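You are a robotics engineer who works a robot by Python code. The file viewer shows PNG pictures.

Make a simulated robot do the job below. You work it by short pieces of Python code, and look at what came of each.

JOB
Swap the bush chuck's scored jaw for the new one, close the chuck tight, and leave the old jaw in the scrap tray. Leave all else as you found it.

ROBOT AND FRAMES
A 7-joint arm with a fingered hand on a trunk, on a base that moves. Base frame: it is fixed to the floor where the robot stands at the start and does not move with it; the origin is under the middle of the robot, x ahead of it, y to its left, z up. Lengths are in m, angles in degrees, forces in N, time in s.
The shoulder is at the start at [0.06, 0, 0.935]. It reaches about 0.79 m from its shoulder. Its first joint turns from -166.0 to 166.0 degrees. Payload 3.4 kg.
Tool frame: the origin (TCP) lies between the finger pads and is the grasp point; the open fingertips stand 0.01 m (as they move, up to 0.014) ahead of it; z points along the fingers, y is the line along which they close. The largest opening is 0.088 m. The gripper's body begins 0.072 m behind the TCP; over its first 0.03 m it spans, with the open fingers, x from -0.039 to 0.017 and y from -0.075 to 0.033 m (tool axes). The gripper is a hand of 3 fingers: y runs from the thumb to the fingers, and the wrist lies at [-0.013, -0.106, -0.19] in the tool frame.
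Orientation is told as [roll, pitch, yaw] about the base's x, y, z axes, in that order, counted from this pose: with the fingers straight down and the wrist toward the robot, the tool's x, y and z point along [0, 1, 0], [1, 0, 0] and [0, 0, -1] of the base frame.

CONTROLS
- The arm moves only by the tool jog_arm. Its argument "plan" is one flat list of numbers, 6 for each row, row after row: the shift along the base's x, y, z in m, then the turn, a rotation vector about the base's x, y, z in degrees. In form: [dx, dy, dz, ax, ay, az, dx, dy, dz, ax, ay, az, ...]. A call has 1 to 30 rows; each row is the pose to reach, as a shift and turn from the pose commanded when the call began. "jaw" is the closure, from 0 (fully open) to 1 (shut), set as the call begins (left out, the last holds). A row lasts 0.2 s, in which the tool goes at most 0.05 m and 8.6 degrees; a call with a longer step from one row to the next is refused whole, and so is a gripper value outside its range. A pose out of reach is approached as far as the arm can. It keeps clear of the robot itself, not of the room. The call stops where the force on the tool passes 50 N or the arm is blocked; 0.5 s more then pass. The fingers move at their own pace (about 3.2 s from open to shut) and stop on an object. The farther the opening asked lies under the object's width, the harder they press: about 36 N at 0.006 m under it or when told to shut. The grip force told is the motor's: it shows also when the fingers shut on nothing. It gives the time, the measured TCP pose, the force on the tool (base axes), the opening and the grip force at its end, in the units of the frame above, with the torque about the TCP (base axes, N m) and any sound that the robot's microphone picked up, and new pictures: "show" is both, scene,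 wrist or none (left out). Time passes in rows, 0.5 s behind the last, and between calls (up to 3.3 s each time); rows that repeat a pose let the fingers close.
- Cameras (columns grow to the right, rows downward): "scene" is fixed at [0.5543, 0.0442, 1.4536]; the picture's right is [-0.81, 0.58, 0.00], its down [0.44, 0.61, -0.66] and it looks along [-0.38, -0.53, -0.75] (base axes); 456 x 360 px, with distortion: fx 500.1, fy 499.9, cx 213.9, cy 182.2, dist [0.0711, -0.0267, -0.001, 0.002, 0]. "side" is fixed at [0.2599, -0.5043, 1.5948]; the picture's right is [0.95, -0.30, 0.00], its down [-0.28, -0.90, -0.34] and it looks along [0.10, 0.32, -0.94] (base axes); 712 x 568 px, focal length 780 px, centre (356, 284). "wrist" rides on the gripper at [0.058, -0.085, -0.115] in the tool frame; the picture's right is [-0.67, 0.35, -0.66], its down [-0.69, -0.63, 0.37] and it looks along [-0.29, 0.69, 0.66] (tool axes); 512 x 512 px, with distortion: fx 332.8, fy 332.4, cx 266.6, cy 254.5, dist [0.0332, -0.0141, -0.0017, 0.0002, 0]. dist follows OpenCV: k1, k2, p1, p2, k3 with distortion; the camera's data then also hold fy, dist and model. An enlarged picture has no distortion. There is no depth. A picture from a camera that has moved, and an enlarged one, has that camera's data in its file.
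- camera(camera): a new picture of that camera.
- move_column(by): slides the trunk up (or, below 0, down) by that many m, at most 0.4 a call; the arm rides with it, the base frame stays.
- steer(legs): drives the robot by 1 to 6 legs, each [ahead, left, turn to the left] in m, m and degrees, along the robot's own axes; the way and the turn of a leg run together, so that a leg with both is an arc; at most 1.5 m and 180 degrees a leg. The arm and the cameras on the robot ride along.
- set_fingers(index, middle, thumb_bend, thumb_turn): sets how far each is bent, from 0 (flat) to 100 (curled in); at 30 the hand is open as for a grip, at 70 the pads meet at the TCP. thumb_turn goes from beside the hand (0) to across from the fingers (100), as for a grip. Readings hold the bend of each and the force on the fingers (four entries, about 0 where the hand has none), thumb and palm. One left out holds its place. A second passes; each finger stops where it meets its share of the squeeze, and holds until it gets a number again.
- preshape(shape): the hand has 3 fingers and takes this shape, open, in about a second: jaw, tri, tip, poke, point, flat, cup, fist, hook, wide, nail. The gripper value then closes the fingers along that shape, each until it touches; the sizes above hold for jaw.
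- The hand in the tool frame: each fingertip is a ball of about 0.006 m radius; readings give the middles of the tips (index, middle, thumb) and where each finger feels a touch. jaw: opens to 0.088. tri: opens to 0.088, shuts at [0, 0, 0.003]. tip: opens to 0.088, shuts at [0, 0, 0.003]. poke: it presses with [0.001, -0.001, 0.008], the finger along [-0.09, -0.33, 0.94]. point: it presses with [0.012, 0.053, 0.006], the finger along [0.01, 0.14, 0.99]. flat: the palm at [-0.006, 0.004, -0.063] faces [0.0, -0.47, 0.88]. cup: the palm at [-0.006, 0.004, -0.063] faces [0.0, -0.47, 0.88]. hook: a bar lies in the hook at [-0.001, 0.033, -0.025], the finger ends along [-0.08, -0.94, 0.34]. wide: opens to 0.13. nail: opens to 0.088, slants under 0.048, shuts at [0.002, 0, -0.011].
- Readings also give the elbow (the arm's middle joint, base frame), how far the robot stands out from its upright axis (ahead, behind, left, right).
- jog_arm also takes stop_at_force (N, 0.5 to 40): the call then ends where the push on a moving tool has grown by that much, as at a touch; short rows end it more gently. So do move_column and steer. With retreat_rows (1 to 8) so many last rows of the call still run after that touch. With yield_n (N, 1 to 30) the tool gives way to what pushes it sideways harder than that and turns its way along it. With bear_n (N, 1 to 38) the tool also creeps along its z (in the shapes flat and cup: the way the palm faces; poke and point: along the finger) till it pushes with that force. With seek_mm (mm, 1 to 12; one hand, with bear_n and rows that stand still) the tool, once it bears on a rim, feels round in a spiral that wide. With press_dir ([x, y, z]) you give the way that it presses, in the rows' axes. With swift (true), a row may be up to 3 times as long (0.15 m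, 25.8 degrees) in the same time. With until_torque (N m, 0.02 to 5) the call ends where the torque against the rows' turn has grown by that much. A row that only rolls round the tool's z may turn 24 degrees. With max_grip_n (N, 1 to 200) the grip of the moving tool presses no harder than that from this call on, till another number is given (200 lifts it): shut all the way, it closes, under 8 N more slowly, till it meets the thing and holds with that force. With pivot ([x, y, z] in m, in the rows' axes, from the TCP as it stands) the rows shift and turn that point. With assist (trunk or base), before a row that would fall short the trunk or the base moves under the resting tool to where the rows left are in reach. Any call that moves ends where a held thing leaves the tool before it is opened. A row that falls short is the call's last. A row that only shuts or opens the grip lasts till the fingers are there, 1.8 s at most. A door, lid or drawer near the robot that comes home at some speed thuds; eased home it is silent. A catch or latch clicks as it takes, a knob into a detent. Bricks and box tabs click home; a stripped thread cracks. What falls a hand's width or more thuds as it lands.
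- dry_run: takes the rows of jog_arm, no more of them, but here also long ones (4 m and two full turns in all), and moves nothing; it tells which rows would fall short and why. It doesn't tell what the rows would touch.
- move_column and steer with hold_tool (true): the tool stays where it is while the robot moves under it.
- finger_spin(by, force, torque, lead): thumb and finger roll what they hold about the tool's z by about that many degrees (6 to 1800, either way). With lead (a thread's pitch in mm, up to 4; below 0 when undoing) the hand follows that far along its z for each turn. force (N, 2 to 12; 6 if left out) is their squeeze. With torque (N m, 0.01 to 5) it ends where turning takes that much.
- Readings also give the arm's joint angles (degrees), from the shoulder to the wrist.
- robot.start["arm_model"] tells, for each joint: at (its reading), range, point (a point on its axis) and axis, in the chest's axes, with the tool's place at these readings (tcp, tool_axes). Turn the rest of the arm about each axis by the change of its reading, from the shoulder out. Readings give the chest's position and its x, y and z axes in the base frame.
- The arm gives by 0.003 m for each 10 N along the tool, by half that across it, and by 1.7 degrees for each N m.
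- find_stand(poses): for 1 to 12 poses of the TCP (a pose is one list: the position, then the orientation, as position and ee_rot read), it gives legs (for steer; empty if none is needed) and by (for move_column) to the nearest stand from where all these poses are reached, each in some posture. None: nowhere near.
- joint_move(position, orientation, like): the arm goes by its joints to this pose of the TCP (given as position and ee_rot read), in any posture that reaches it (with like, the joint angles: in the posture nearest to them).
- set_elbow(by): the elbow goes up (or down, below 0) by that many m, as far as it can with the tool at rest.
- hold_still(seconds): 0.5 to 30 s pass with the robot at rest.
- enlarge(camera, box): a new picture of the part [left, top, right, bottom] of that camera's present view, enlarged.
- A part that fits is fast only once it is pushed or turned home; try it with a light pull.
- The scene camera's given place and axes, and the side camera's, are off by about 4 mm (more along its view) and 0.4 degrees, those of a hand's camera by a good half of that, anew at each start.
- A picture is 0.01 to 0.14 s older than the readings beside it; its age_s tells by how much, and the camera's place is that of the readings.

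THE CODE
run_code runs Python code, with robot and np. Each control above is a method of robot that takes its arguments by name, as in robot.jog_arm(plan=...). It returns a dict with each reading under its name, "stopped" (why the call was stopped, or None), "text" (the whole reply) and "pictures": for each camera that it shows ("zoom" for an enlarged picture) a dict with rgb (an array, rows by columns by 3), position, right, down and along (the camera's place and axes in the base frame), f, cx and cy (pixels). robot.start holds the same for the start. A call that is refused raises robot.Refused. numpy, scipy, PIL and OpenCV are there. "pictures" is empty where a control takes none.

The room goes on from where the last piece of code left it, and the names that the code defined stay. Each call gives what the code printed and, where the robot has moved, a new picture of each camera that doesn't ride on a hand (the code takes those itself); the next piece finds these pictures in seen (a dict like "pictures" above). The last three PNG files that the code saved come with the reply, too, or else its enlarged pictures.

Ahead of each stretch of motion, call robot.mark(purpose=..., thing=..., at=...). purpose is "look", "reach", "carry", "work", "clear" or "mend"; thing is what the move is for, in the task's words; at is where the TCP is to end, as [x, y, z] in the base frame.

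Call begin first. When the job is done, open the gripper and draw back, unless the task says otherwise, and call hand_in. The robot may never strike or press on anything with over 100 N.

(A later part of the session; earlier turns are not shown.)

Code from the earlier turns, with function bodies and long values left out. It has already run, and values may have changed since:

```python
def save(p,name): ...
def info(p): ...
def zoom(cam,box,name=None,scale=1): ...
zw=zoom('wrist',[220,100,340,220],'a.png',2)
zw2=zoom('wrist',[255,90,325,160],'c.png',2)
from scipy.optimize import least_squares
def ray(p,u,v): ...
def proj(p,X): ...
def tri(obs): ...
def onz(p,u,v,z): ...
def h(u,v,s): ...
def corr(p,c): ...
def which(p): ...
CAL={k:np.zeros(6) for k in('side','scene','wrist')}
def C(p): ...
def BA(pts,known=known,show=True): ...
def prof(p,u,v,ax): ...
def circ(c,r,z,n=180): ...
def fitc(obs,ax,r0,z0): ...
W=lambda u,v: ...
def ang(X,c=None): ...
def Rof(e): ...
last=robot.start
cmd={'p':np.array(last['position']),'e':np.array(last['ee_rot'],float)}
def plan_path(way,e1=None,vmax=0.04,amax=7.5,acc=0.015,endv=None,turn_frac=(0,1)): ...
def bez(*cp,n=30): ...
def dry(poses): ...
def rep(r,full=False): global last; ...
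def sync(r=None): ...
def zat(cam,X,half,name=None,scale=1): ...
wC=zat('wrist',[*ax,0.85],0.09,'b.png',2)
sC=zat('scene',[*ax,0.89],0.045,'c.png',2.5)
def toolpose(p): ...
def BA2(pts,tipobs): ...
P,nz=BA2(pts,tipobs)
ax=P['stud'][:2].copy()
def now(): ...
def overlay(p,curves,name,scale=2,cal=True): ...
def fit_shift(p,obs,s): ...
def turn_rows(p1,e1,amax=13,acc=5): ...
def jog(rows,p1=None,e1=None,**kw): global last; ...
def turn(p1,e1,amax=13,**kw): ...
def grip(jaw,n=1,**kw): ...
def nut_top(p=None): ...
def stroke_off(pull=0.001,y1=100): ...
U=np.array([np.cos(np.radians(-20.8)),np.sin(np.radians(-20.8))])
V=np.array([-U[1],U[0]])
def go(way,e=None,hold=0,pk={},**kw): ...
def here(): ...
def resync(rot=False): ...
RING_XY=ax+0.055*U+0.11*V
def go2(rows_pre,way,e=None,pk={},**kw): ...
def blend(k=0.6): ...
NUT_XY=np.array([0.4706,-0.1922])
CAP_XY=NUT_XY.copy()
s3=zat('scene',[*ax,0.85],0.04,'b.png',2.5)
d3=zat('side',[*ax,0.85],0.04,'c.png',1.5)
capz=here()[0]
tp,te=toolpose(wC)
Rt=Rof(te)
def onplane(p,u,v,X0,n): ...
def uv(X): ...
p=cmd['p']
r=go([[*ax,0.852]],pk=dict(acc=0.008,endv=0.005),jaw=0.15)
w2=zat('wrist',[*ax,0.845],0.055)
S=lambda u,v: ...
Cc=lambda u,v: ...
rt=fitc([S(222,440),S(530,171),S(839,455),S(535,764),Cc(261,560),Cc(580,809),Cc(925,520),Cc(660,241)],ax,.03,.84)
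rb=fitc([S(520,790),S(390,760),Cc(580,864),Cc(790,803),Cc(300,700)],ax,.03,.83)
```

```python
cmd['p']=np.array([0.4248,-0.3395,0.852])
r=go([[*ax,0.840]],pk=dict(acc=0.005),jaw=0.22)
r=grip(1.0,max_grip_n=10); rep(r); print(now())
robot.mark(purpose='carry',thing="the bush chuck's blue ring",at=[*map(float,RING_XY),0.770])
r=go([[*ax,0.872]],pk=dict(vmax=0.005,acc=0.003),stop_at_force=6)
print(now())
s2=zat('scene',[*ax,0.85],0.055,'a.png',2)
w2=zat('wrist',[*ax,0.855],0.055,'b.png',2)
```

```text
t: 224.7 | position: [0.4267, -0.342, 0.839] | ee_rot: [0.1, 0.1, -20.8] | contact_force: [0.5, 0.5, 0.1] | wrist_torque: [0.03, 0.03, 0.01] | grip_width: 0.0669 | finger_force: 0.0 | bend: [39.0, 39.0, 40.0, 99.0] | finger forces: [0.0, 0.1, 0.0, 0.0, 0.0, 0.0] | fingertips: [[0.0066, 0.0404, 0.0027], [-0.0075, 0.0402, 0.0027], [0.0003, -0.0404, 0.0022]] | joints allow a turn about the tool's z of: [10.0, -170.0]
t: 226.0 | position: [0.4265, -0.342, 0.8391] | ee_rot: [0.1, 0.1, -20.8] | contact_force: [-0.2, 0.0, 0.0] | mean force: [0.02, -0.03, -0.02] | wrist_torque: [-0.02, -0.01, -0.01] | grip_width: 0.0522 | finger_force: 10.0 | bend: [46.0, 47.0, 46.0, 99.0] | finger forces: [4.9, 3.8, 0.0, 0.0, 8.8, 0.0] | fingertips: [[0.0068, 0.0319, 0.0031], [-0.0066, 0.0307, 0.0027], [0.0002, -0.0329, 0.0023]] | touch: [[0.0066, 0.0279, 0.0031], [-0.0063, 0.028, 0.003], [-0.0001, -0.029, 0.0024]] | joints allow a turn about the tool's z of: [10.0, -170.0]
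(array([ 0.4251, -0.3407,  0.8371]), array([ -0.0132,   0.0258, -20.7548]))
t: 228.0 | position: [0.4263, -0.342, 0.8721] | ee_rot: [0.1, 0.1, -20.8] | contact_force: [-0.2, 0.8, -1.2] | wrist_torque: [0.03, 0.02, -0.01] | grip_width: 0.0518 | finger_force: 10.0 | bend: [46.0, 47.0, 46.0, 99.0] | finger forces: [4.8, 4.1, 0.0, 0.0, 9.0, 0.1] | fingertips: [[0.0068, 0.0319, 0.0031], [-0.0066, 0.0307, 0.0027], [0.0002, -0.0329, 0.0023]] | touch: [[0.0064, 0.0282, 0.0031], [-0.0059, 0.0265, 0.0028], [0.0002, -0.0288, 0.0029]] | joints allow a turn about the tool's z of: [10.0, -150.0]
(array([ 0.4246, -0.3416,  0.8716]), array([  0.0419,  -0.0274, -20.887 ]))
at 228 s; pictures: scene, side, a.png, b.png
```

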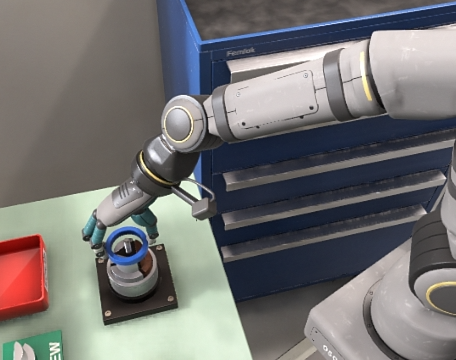

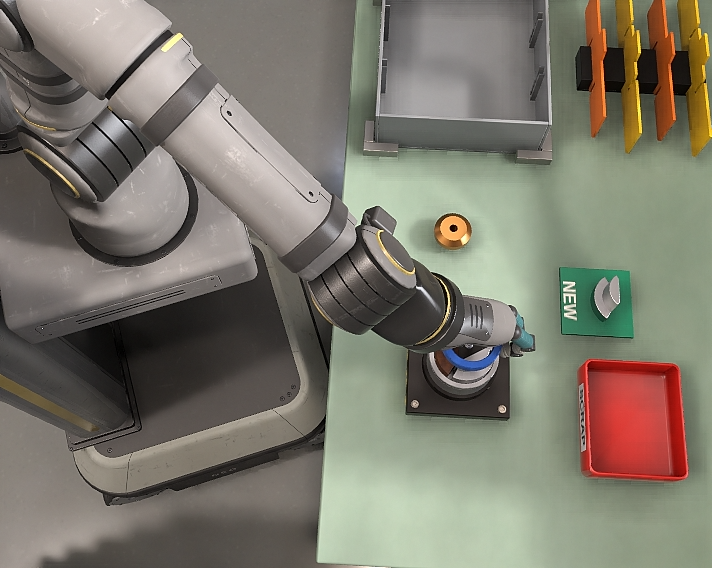

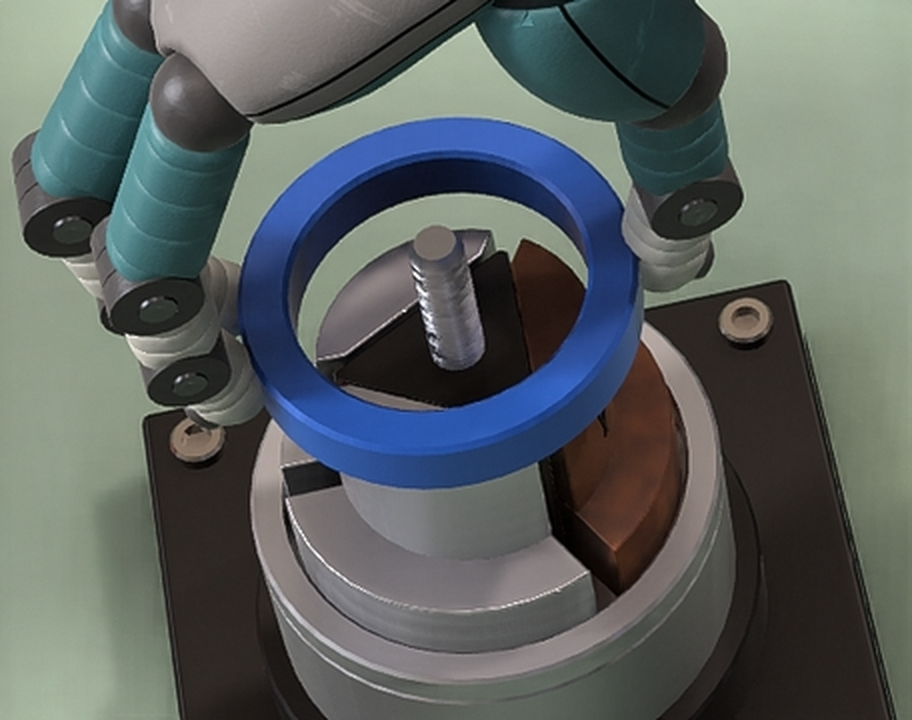

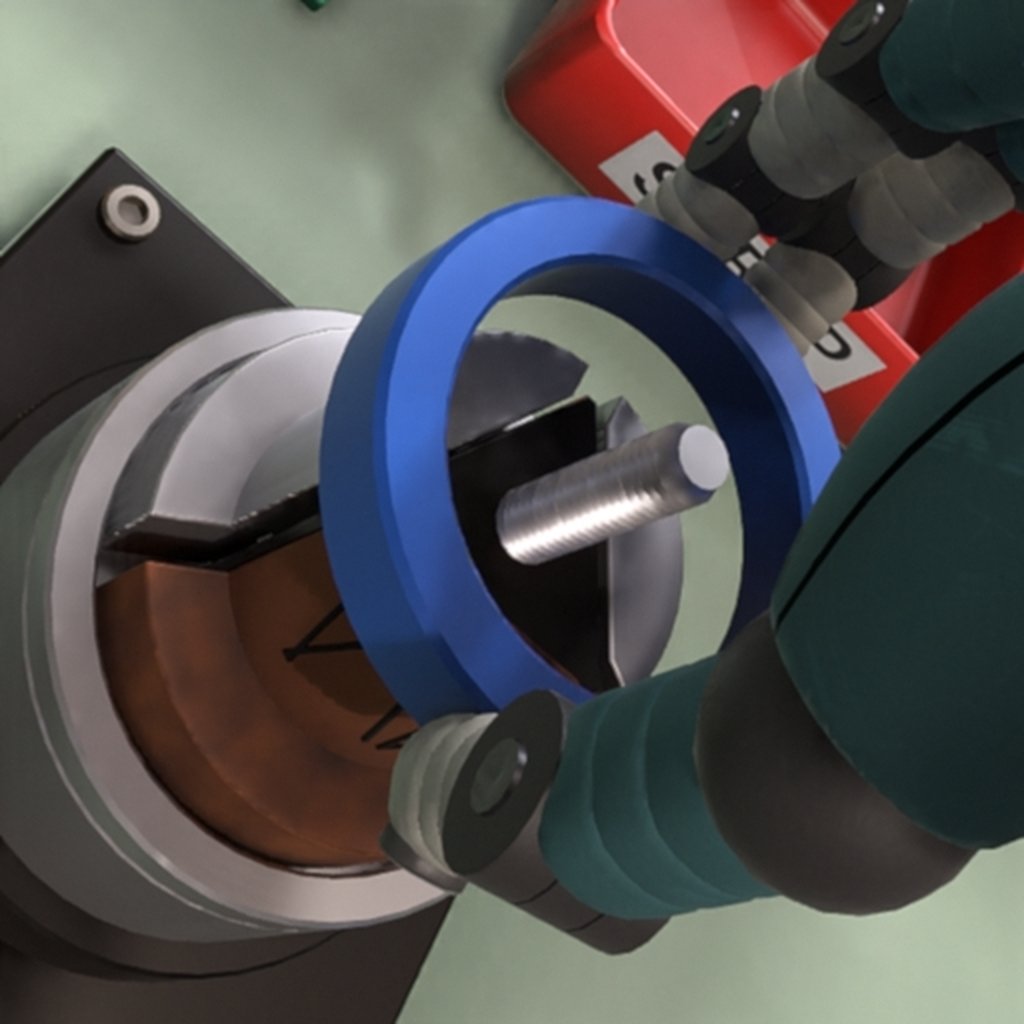

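```python
p=cmd['p']
way=[[*ax,0.897]]+bez([*ax,0.897],[*ax,0.94],[*RING_XY,0.93],[*RING_XY,0.87],[*RING_XY,0.777])
r=go(way,pk=dict(vmax=0.03,acc=0.010,endv=0.006))
print(now()); blend(0.5)
r=go([[*RING_XY,0.767]],pk=dict(vmax=0.002),stop_at_force=2.5)
ringz=here()[0]; print(ringz)
w2=zat('wrist',[*RING_XY,0.77],0.055,'a.png',1.5)
s4=zat('scene',[*ax,0.845],0.04,'b.png',2.5)
d4=zat('side',[*ax,0.845],0.04,'c.png',1.5)
```

```text
t: 231.3 | position: [0.5169, -0.2583, 0.7766] | ee_rot: [0.1, 0.1, -20.8] | contact_force: [-0.4, 1.1, -1.0] | wrist_torque: [0.0, 0.02, 0.0] | grip_width: 0.0518 | finger_force: 10.3 | bend: [46.0, 47.0, 46.0, 99.0] | finger forces: [5.0, 4.2, 0.0, 0.0, 8.9, 0.1] | fingertips: [[0.0068, 0.0319, 0.0031], [-0.0066, 0.0307, 0.0027], [0.0002, -0.0329, 0.0023]] | touch: [[0.0065, 0.0283, 0.0039], [-0.0063, 0.0272, 0.0029], [-0.0004, -0.0295, 0.0033]] | joints allow a turn about the tool's z of: [0.0, -190.0]
(array([ 0.5167, -0.2576,  0.7765]), array([  0.1433,   0.0529, -20.837 ]))
t: 232.9 | position: [0.5153, -0.2579, 0.7706] | ee_rot: [0.1, 0.1, -20.8] | contact_force: [0.2, -0.1, -1.7] | wrist_torque: [0.02, -0.04, 0.01] | grip_width: 0.0519 | finger_force: 9.8 | bend: [46.0, 47.0, 46.0, 100.0] | finger forces: [5.0, 4.2, 0.1, 0.0, 9.0, 0.1] | fingertips: [[0.0068, 0.0319, 0.0031], [-0.0066, 0.0307, 0.0027], [0.0002, -0.0329, 0.0023]] | touch: [[0.006, 0.0272, 0.0036], [-0.006, 0.0276, 0.0029], [-0.0002, -0.0289, 0.003]] | joints allow a turn about the tool's z of: [0.0, -190.0] | stopped in row 5: the force on the tool changed by as much as was asked; the commanded pose now lies on the row's line, as far along as the tool got
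[ 0.5153 -0.2571  0.7704]
at 233 s; pictures: scene, side, a.png, b.png, c.png
```

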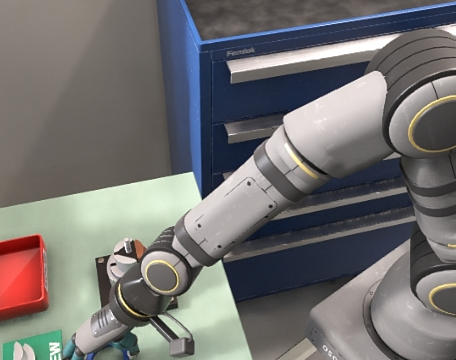

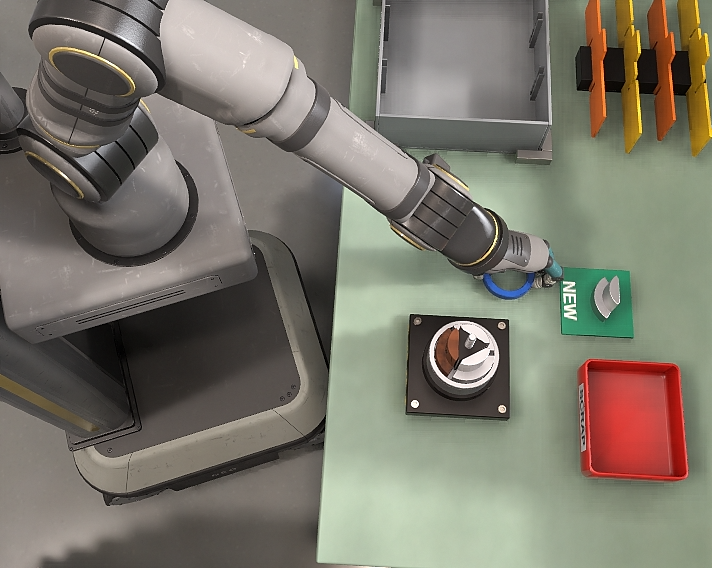

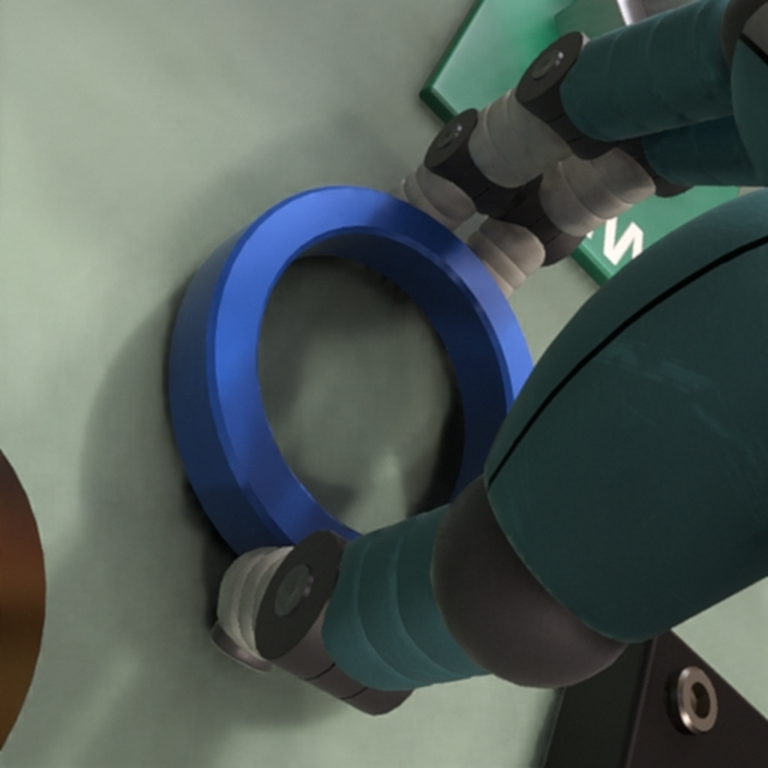

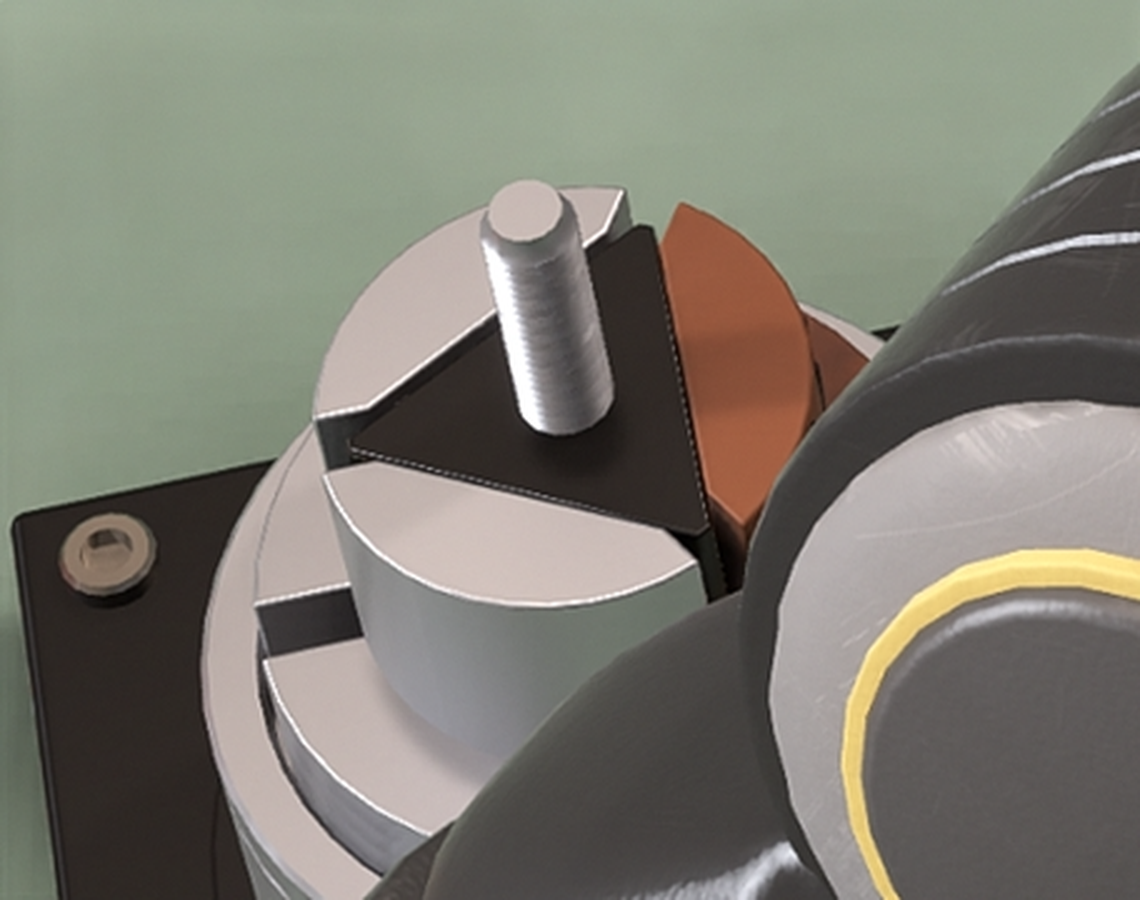

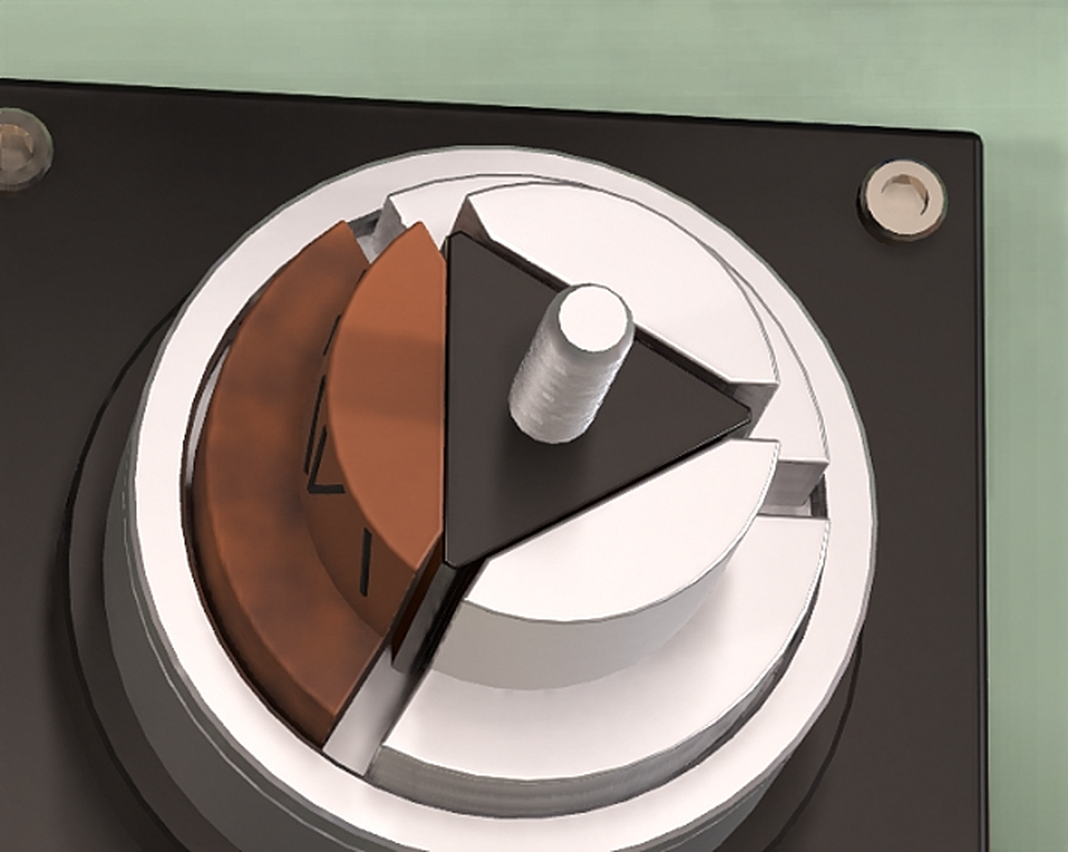

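```python
YJ=-110.8
def Wp(u,v,z): return np.array([*(ax+u*U+v*V),z])
print(dry([[*Wp(0,0.05,0.9),0,0,-70],[*Wp(-.014,0,0.85),0,0,YJ],[*Wp(-.014,0,0.93),0,0,YJ],[.577,-.45,.86,0,0,-70],[.577,-.45,.80,0,0,-70],[.608,-.318,.86,0,0,YJ],[.608,-.318,.80,0,0,YJ]]))
robot.mark(purpose='clear',thing="the bush chuck's blue ring",at=[*map(float,RING_XY),0.771])
r=grip(0.2); rep(r)
robot.mark(purpose='reach',thing="the scored jaw",at=[float(x) for x in Wp(-.0142,0,0.850)])
p=cmd['p']; T=Wp(-.0142,0,0.902)
r=go(bez(p,p+[0,0,0.10],p+[0,0,0.15],T+[0,0,0.03],T),[0,0,YJ],pk=dict(vmax=0.035,endv=0.007,turn_frac=(0.08,1),amax=8.4))
print(last['joint angles'],now())
s2=zat('scene',[*ax,0.86],0.055,'a.png',2)
w2=zat('wrist',[*ax,0.84],0.075,'b.png',2)
d2=zat('side',[*ax,0.86],0.055,'c.png',1.5)
```

```text
every row is in reach
fingertips at the last pose, as now bent (base frame): [[0.603, -0.351, 0.796], [0.591, -0.345, 0.796], [0.62, -0.287, 0.797]]
t: 234.3 | position: [0.515, -0.2578, 0.7705] | ee_rot: [0.1, 0.1, -20.8] | contact_force: [-0.4, -0.4, -0.4] | mean force: [-0.18, 0.02, 0.02] | wrist_torque: [0.01, 0.01, 0.01] | grip_width: 0.0712 | finger_force: 0.1 | bend: [38.0, 38.0, 38.0, 98.0] | finger forces: [0.0, 0.0, 0.0, 0.0, 0.0, 0.1] | fingertips: [[0.0082, 0.0411, 0.0042], [-0.0068, 0.0416, 0.0027], [0.0003, -0.0421, 0.0033]] | joints allow a turn about the tool's z of: [0.0, -190.0]
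t: 237.8 | position: [0.4116, -0.3352, 0.9021] | ee_rot: [0.4, 0.3, -110.6] | contact_force: [0.0, -0.5, 0.6] | wrist_torque: [-0.02, 0.07, 0.0] | grip_width: 0.0713 | finger_force: 0.1 | bend: [38.0, 38.0, 38.0, 98.0] | finger forces: [0.0, 0.1, 0.0, 0.1, 0.0, 0.0] | fingertips: [[0.0076, 0.0411, 0.0034], [-0.0073, 0.0411, 0.0035], [0.0003, -0.0421, 0.0033]] | joints allow a turn about the tool's z of: [100.0, -220.0]
[-9.7, 7.6, -43.3, 109.2, -35.3, 61.2, 94.1] (array([ 0.4122, -0.3348,  0.9025]), array([   0.4407,    0.2989, -110.5254]))
at 238 s; pictures: scene, side, a.png, b.png, c.png
```

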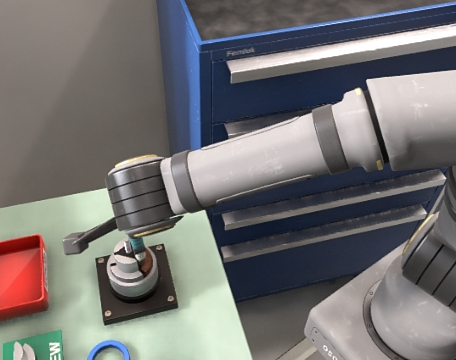

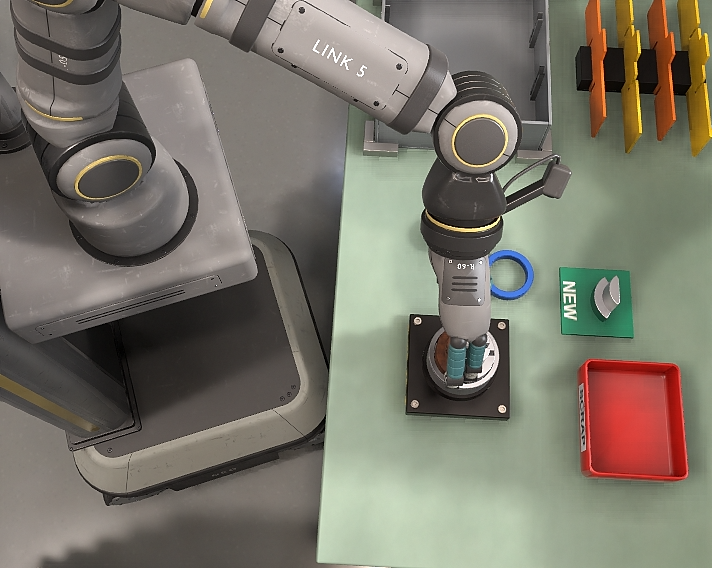

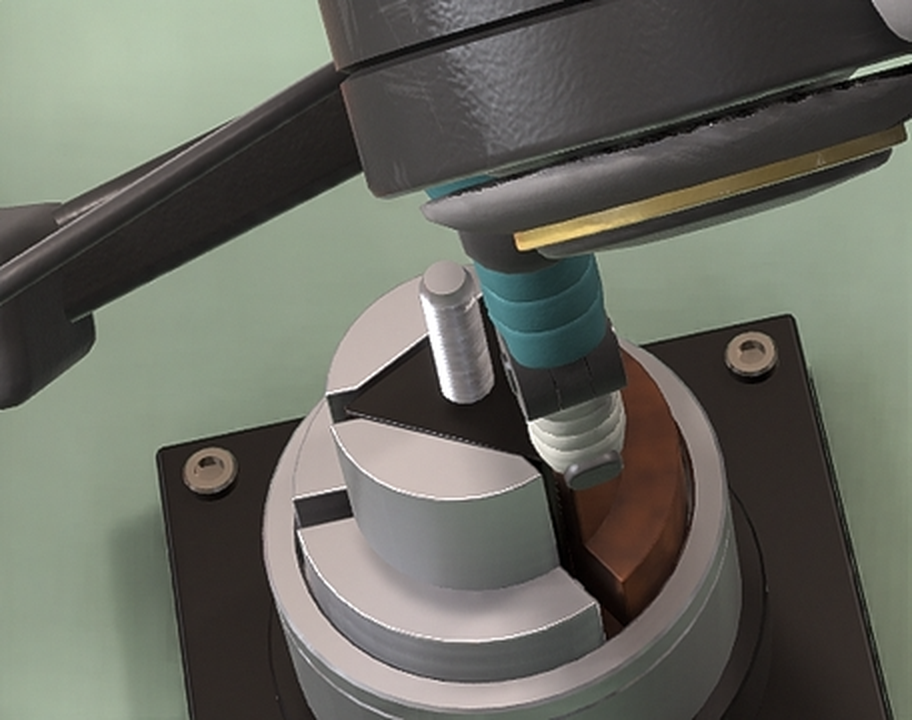

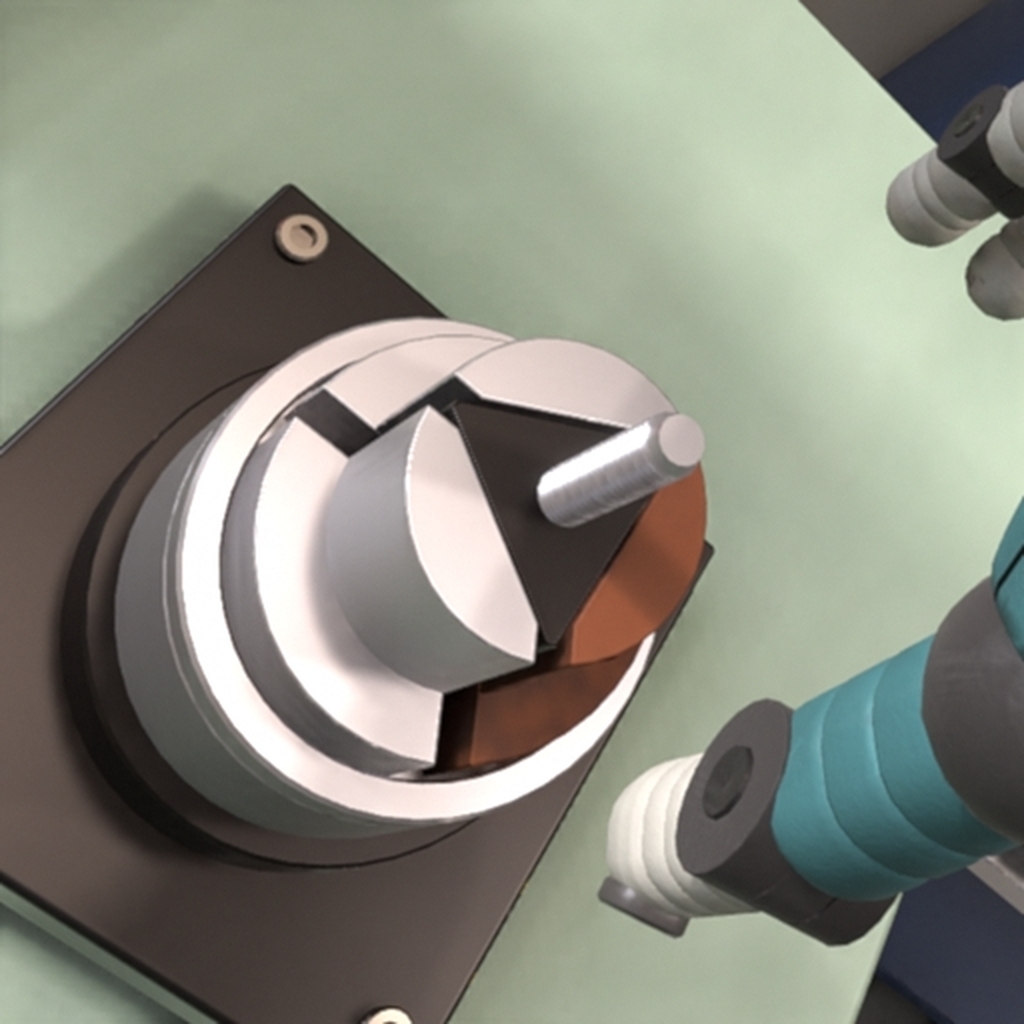

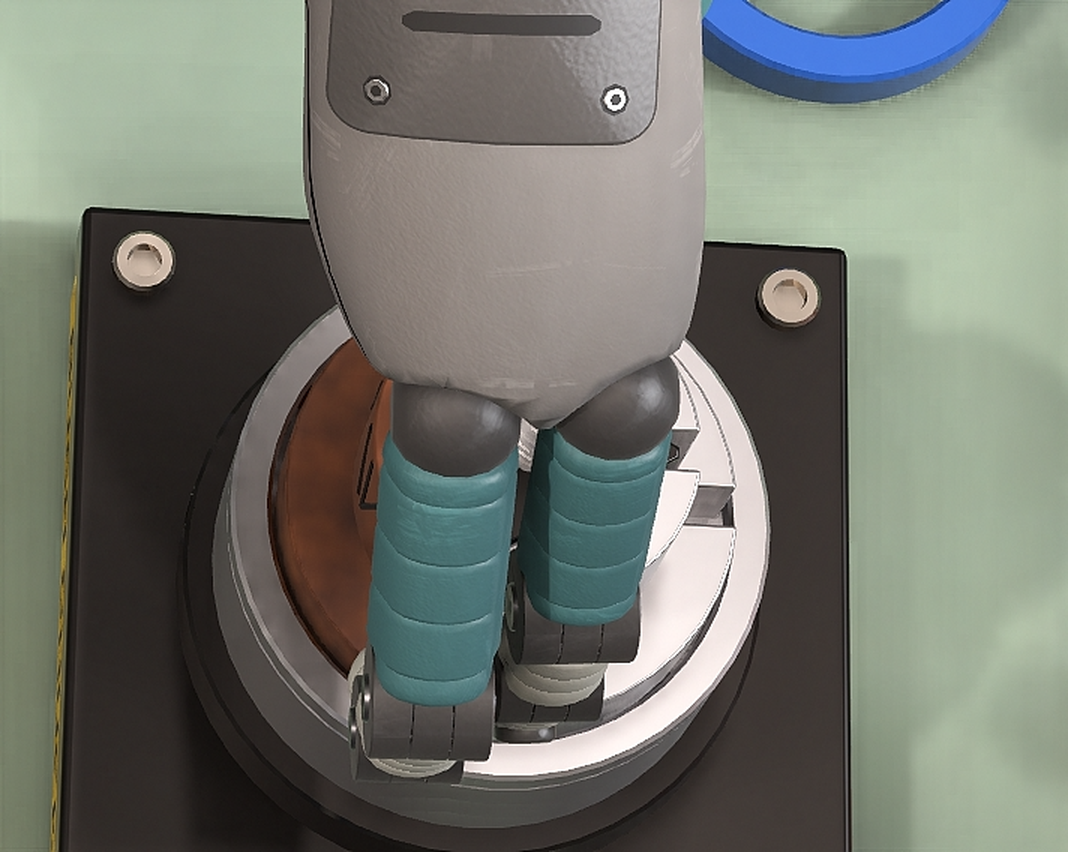

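```python
r=robot.preshape(shape='tip'); rep(r)
cmd['p']=np.array([0.4120,-0.3350,0.9022]); cmd['e']=np.array([0.35,0.25,-110.6])
r=go([Wp(-.0142,0,0.851)],[0,0,YJ],pk=dict(acc=0.006,endv=0.004),jaw=0.48)
print(uv(now()[0]),uv(np.array(last['position'])))
s2=zat('scene',Wp(-.01,0,.85),0.035,'a.png',2.5)
w2=zat('wrist',[*ax,0.85],0.06,'b.png',2)
d2=zat('side',Wp(-.01,-0.01,.85),0.04,'c.png',1.5)
```

```text
t: 238.7 | position: [0.412, -0.3354, 0.902] | ee_rot: [0.4, 0.3, -110.6] | contact_force: [-0.5, 1.3, 0.5] | wrist_torque: [-0.01, 0.0, -0.03] | grip_width: 0.083 | finger_force: 0.1 | bend: [31.0, 91.0, 33.0, 98.0] | finger forces: [0.0, 0.1, 0.0, 0.0, 0.0, 0.0] | fingertips: [[0.0013, 0.0489, 0.0025], [-0.008, -0.0026, -0.038], [0.0004, -0.0498, 0.0011]]
t: 240.6 | position: [0.4144, -0.337, 0.8513] | ee_rot: [-0.3, -0.1, -110.6] | contact_force: [-0.3, -0.4, -0.3] | wrist_torque: [0.02, -0.02, -0.01] | grip_width: 0.0452 | finger_force: 0.1 | bend: [49.0, 93.0, 49.0, 100.0] | finger forces: [0.0, 0.0, 0.0, 0.0, 0.0, 0.0] | fingertips: [[-0.0002, 0.0298, 0.0029], [-0.0085, -0.0026, -0.0394], [0.0002, -0.0295, 0.003]] | joints allow a turn about the tool's z of: [120.0, -50.0]
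[-12.3   1.2 850.7] [-11.3  -1.2 851.3]
at 241 s; pictures: scene, side, a.png, b.png, c.png
```

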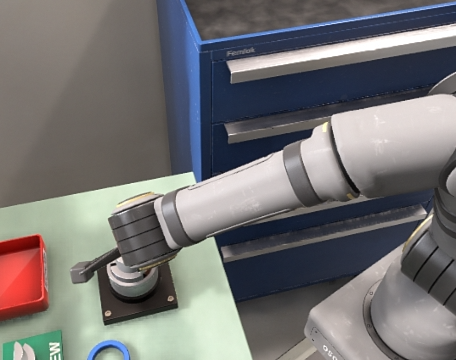

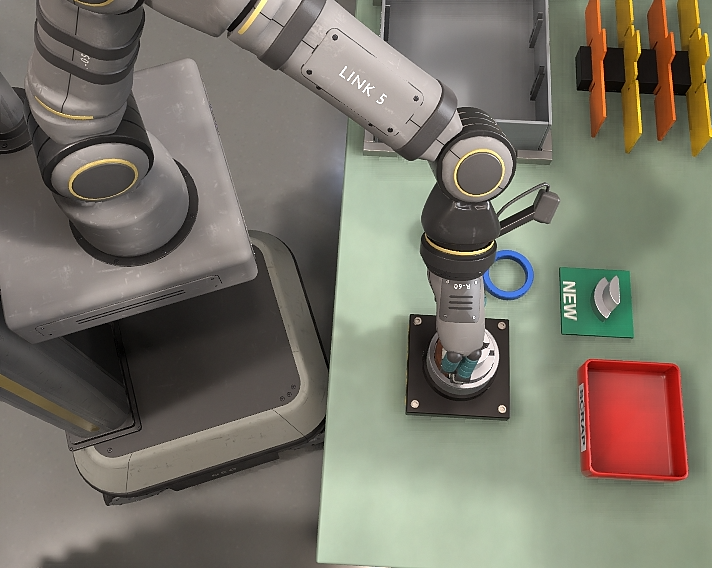

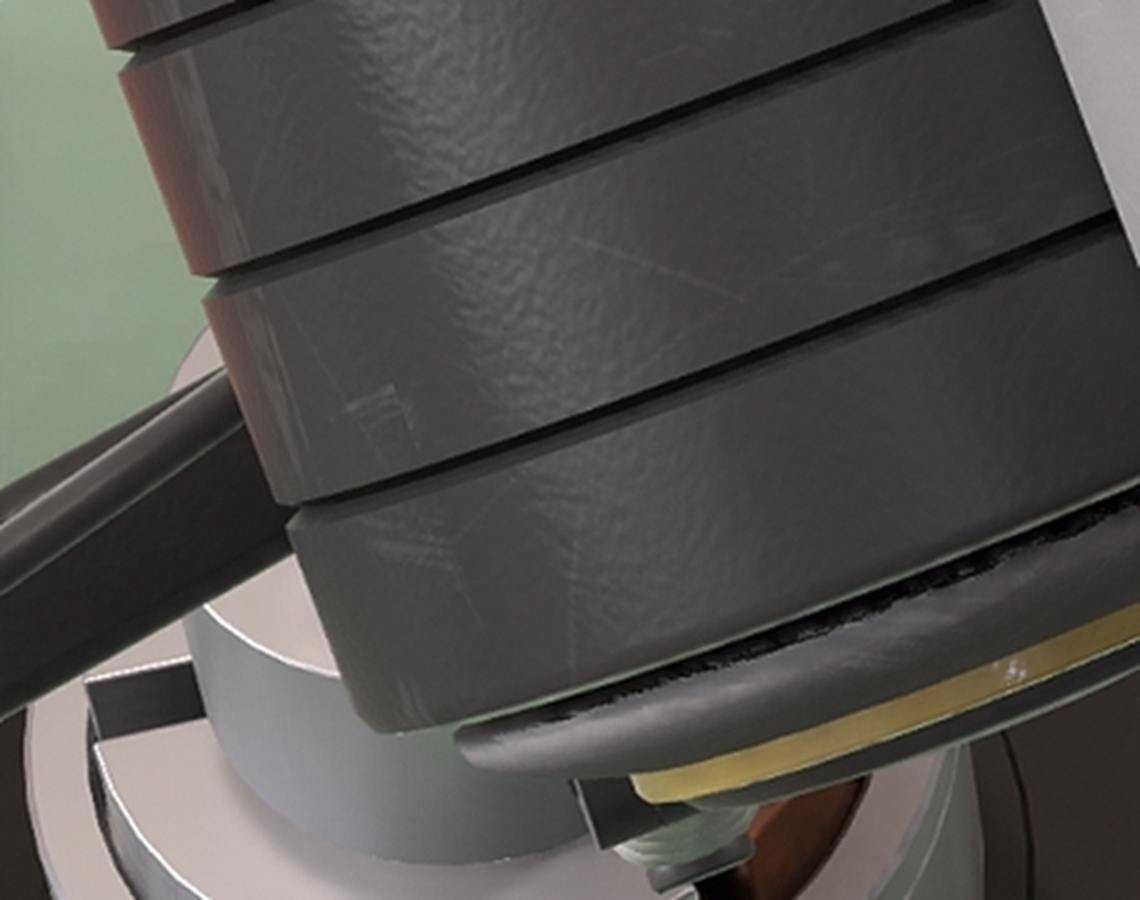

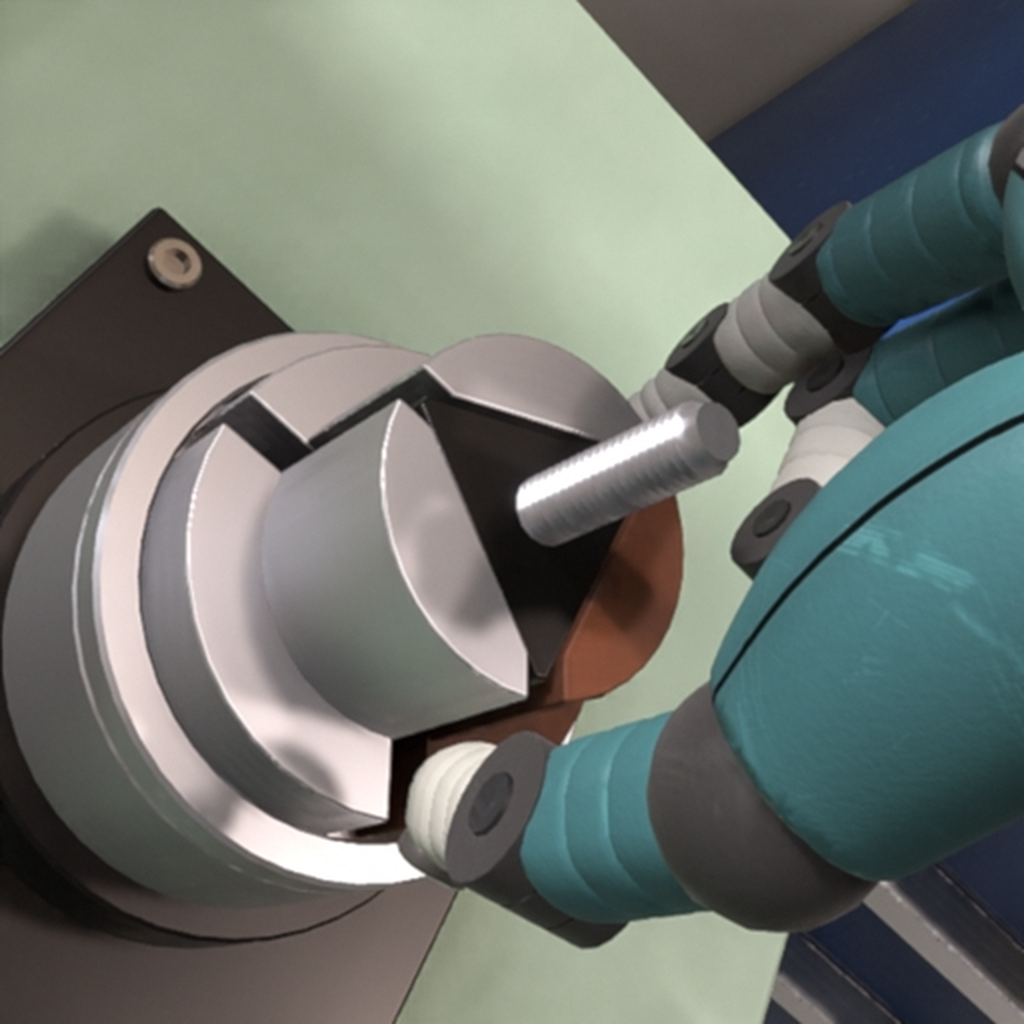

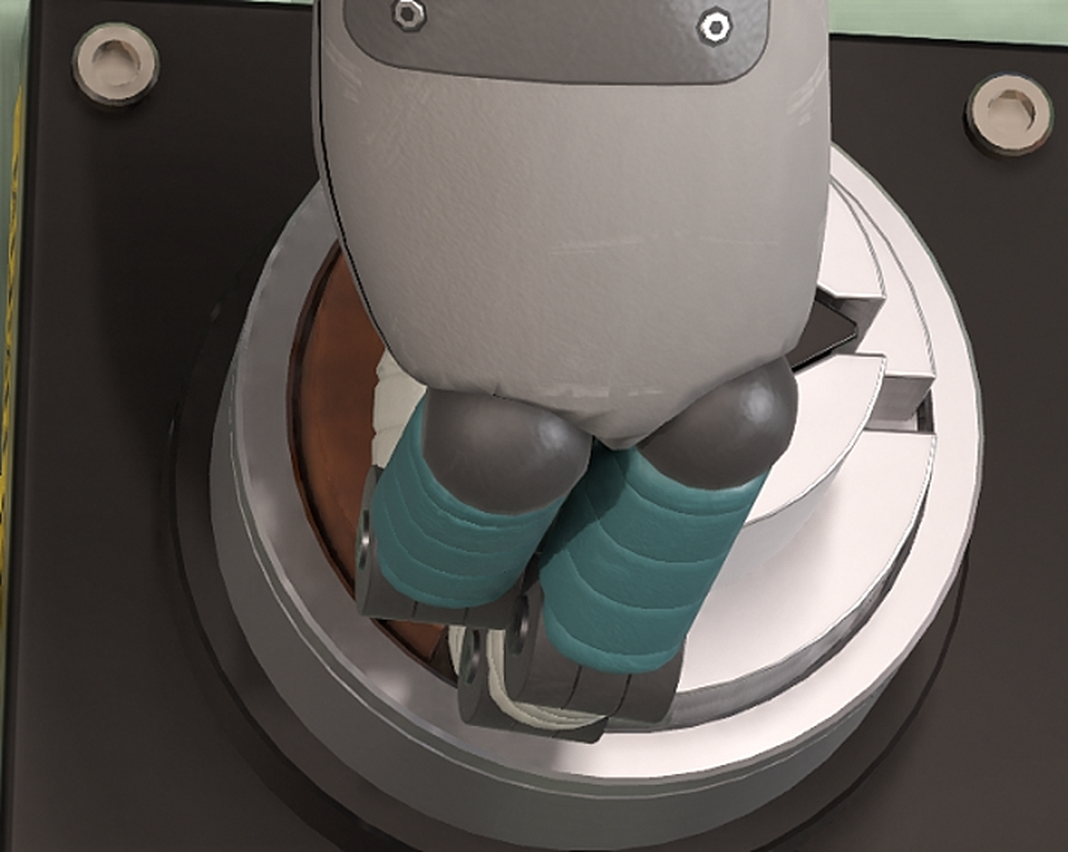

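```python
M={}
for n,a,b in [('nbL_o',(469,196),(697,561)),('nbL_far',(778,384),(325,475)),('nbR_far',(780,441),(315,419)),('nbLf_far',(827,461),(265,662)),('nbRf_far',(829,521),(255,605)),('stud',(593,317),(525,210)),('old_oL',(420,220),(746,520)),('old_oR',(416,570),(683,202))]:
    M[n],res=tri([(C(d4),*h(*a,1.5)),(C(s4),*h(*b,2.5))]); print(n,uv(M[n]),res)
M.update({k:P[k] for k in('sNL','sNR','sFR','sFL')})
M['nbLf_o']=onz(C(d4),*h(388,196,1.5),M['nbLf_far'][2]); print(uv(M['nbLf_o']))
def pnp(p,obs,s=2):
    def f(x):
        q=corr(corr(p,x),CAL['wrist']); r=list(x/np.array([.001]*3+[.0015]*3))
        for k,(u,v) in obs.items():
            dd=np.linalg.norm(M[k]-q['position']); r+=list((proj(q,M[k])[0]-h(u,v,s))/p['f']*dd/0.0002)
        return np.array(r)
    sol=least_squares(f,np.zeros(6),x_scale=.001); q=corr(p,sol.x); tp,te=toolpose(q)
    print('pnp tcp',uv(tp),np.round(te,2),'res mm',np.round(sol.fun[6:]*.2,2)); return q,tp,te
q,tp,te=pnp(w2,dict(nbL_o=(527,696),nbL_far=(399,400),nbR_far=(424,365),nbLf_far=(223,424),nbRf_far=(251,390),stud=(716,432),sFR=(175,263),nbLf_o=(388,819)))
for t in(last['fingertips'][0],last['fingertips'][2]): print('tip',uv(tp+Rof(te)@np.array(t)))
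print('index left edge',uv(onz(C(d2),*h(448,635,1.5),0.848)))
def ball(p,c,r_=0.006):
    d=c-C(p)['position']; d/=np.linalg.norm(d); a=np.cross(d,[0,0,1.]); a/=np.linalg.norm(a); b=np.cross(d,a); t=np.linspace(0,2*np.pi,70)[:,None]
    return c+r_*(a*np.cos(t)+b*np.sin(t))
tips=[tp+Rof(te)@np.array(t) for t in([0,0.0296,0.0036],[0,-0.0295,0.003])]
overlay(s2,[ball(s2,t) for t in tips],'a.png',2.5); overlay(w2,[ball(q,t) for t in tips],'b.png') if 0 else overlay(q,[ball(q,t) for t in tips],'b.png'); overlay(d2,[ball(d2,t) for t in tips],'c.png',1.5)
```

```text
nbL_o [ -8.1  19.2 855.5] [0.2 0.2]
nbL_far [ 20.7   2.8 855.2] [0.1 0.1]
nbR_far [ 20.8  -2.7 855.5] [0.2 0.2]
nbLf_far [ 29.5   2.9 829.3] [0.1 0.1]
nbRf_far [ 29.7  -3.  829.3] [0.1 0.1]
stud [ -0.1   0.1 882.7] [0.1 0.1]
old_oL [-12.6  16.5 855.8] [0.2 0.2]
old_oR [-12.5 -16.8 855.4] [0.3 0.3]
[-12.5  26.9 829.3]
pnp tcp [-11.9   0.  850. ] [  -0.19   -0.19 -110.64] res mm [-0.07 -0.17 -0.06  0.13 -0.04  0.1   0.07  0.22 -0.03  0.23  0.22 -0.09  0.15 -0.29 -0.25 -0.14]
tip [-12.  -29.8 847.2]
tip [-11.8  29.5 846.9]
index left edge [-18.  -29.5 848. ]
at 241 s; pictures: a.png, b.png, c.png
```

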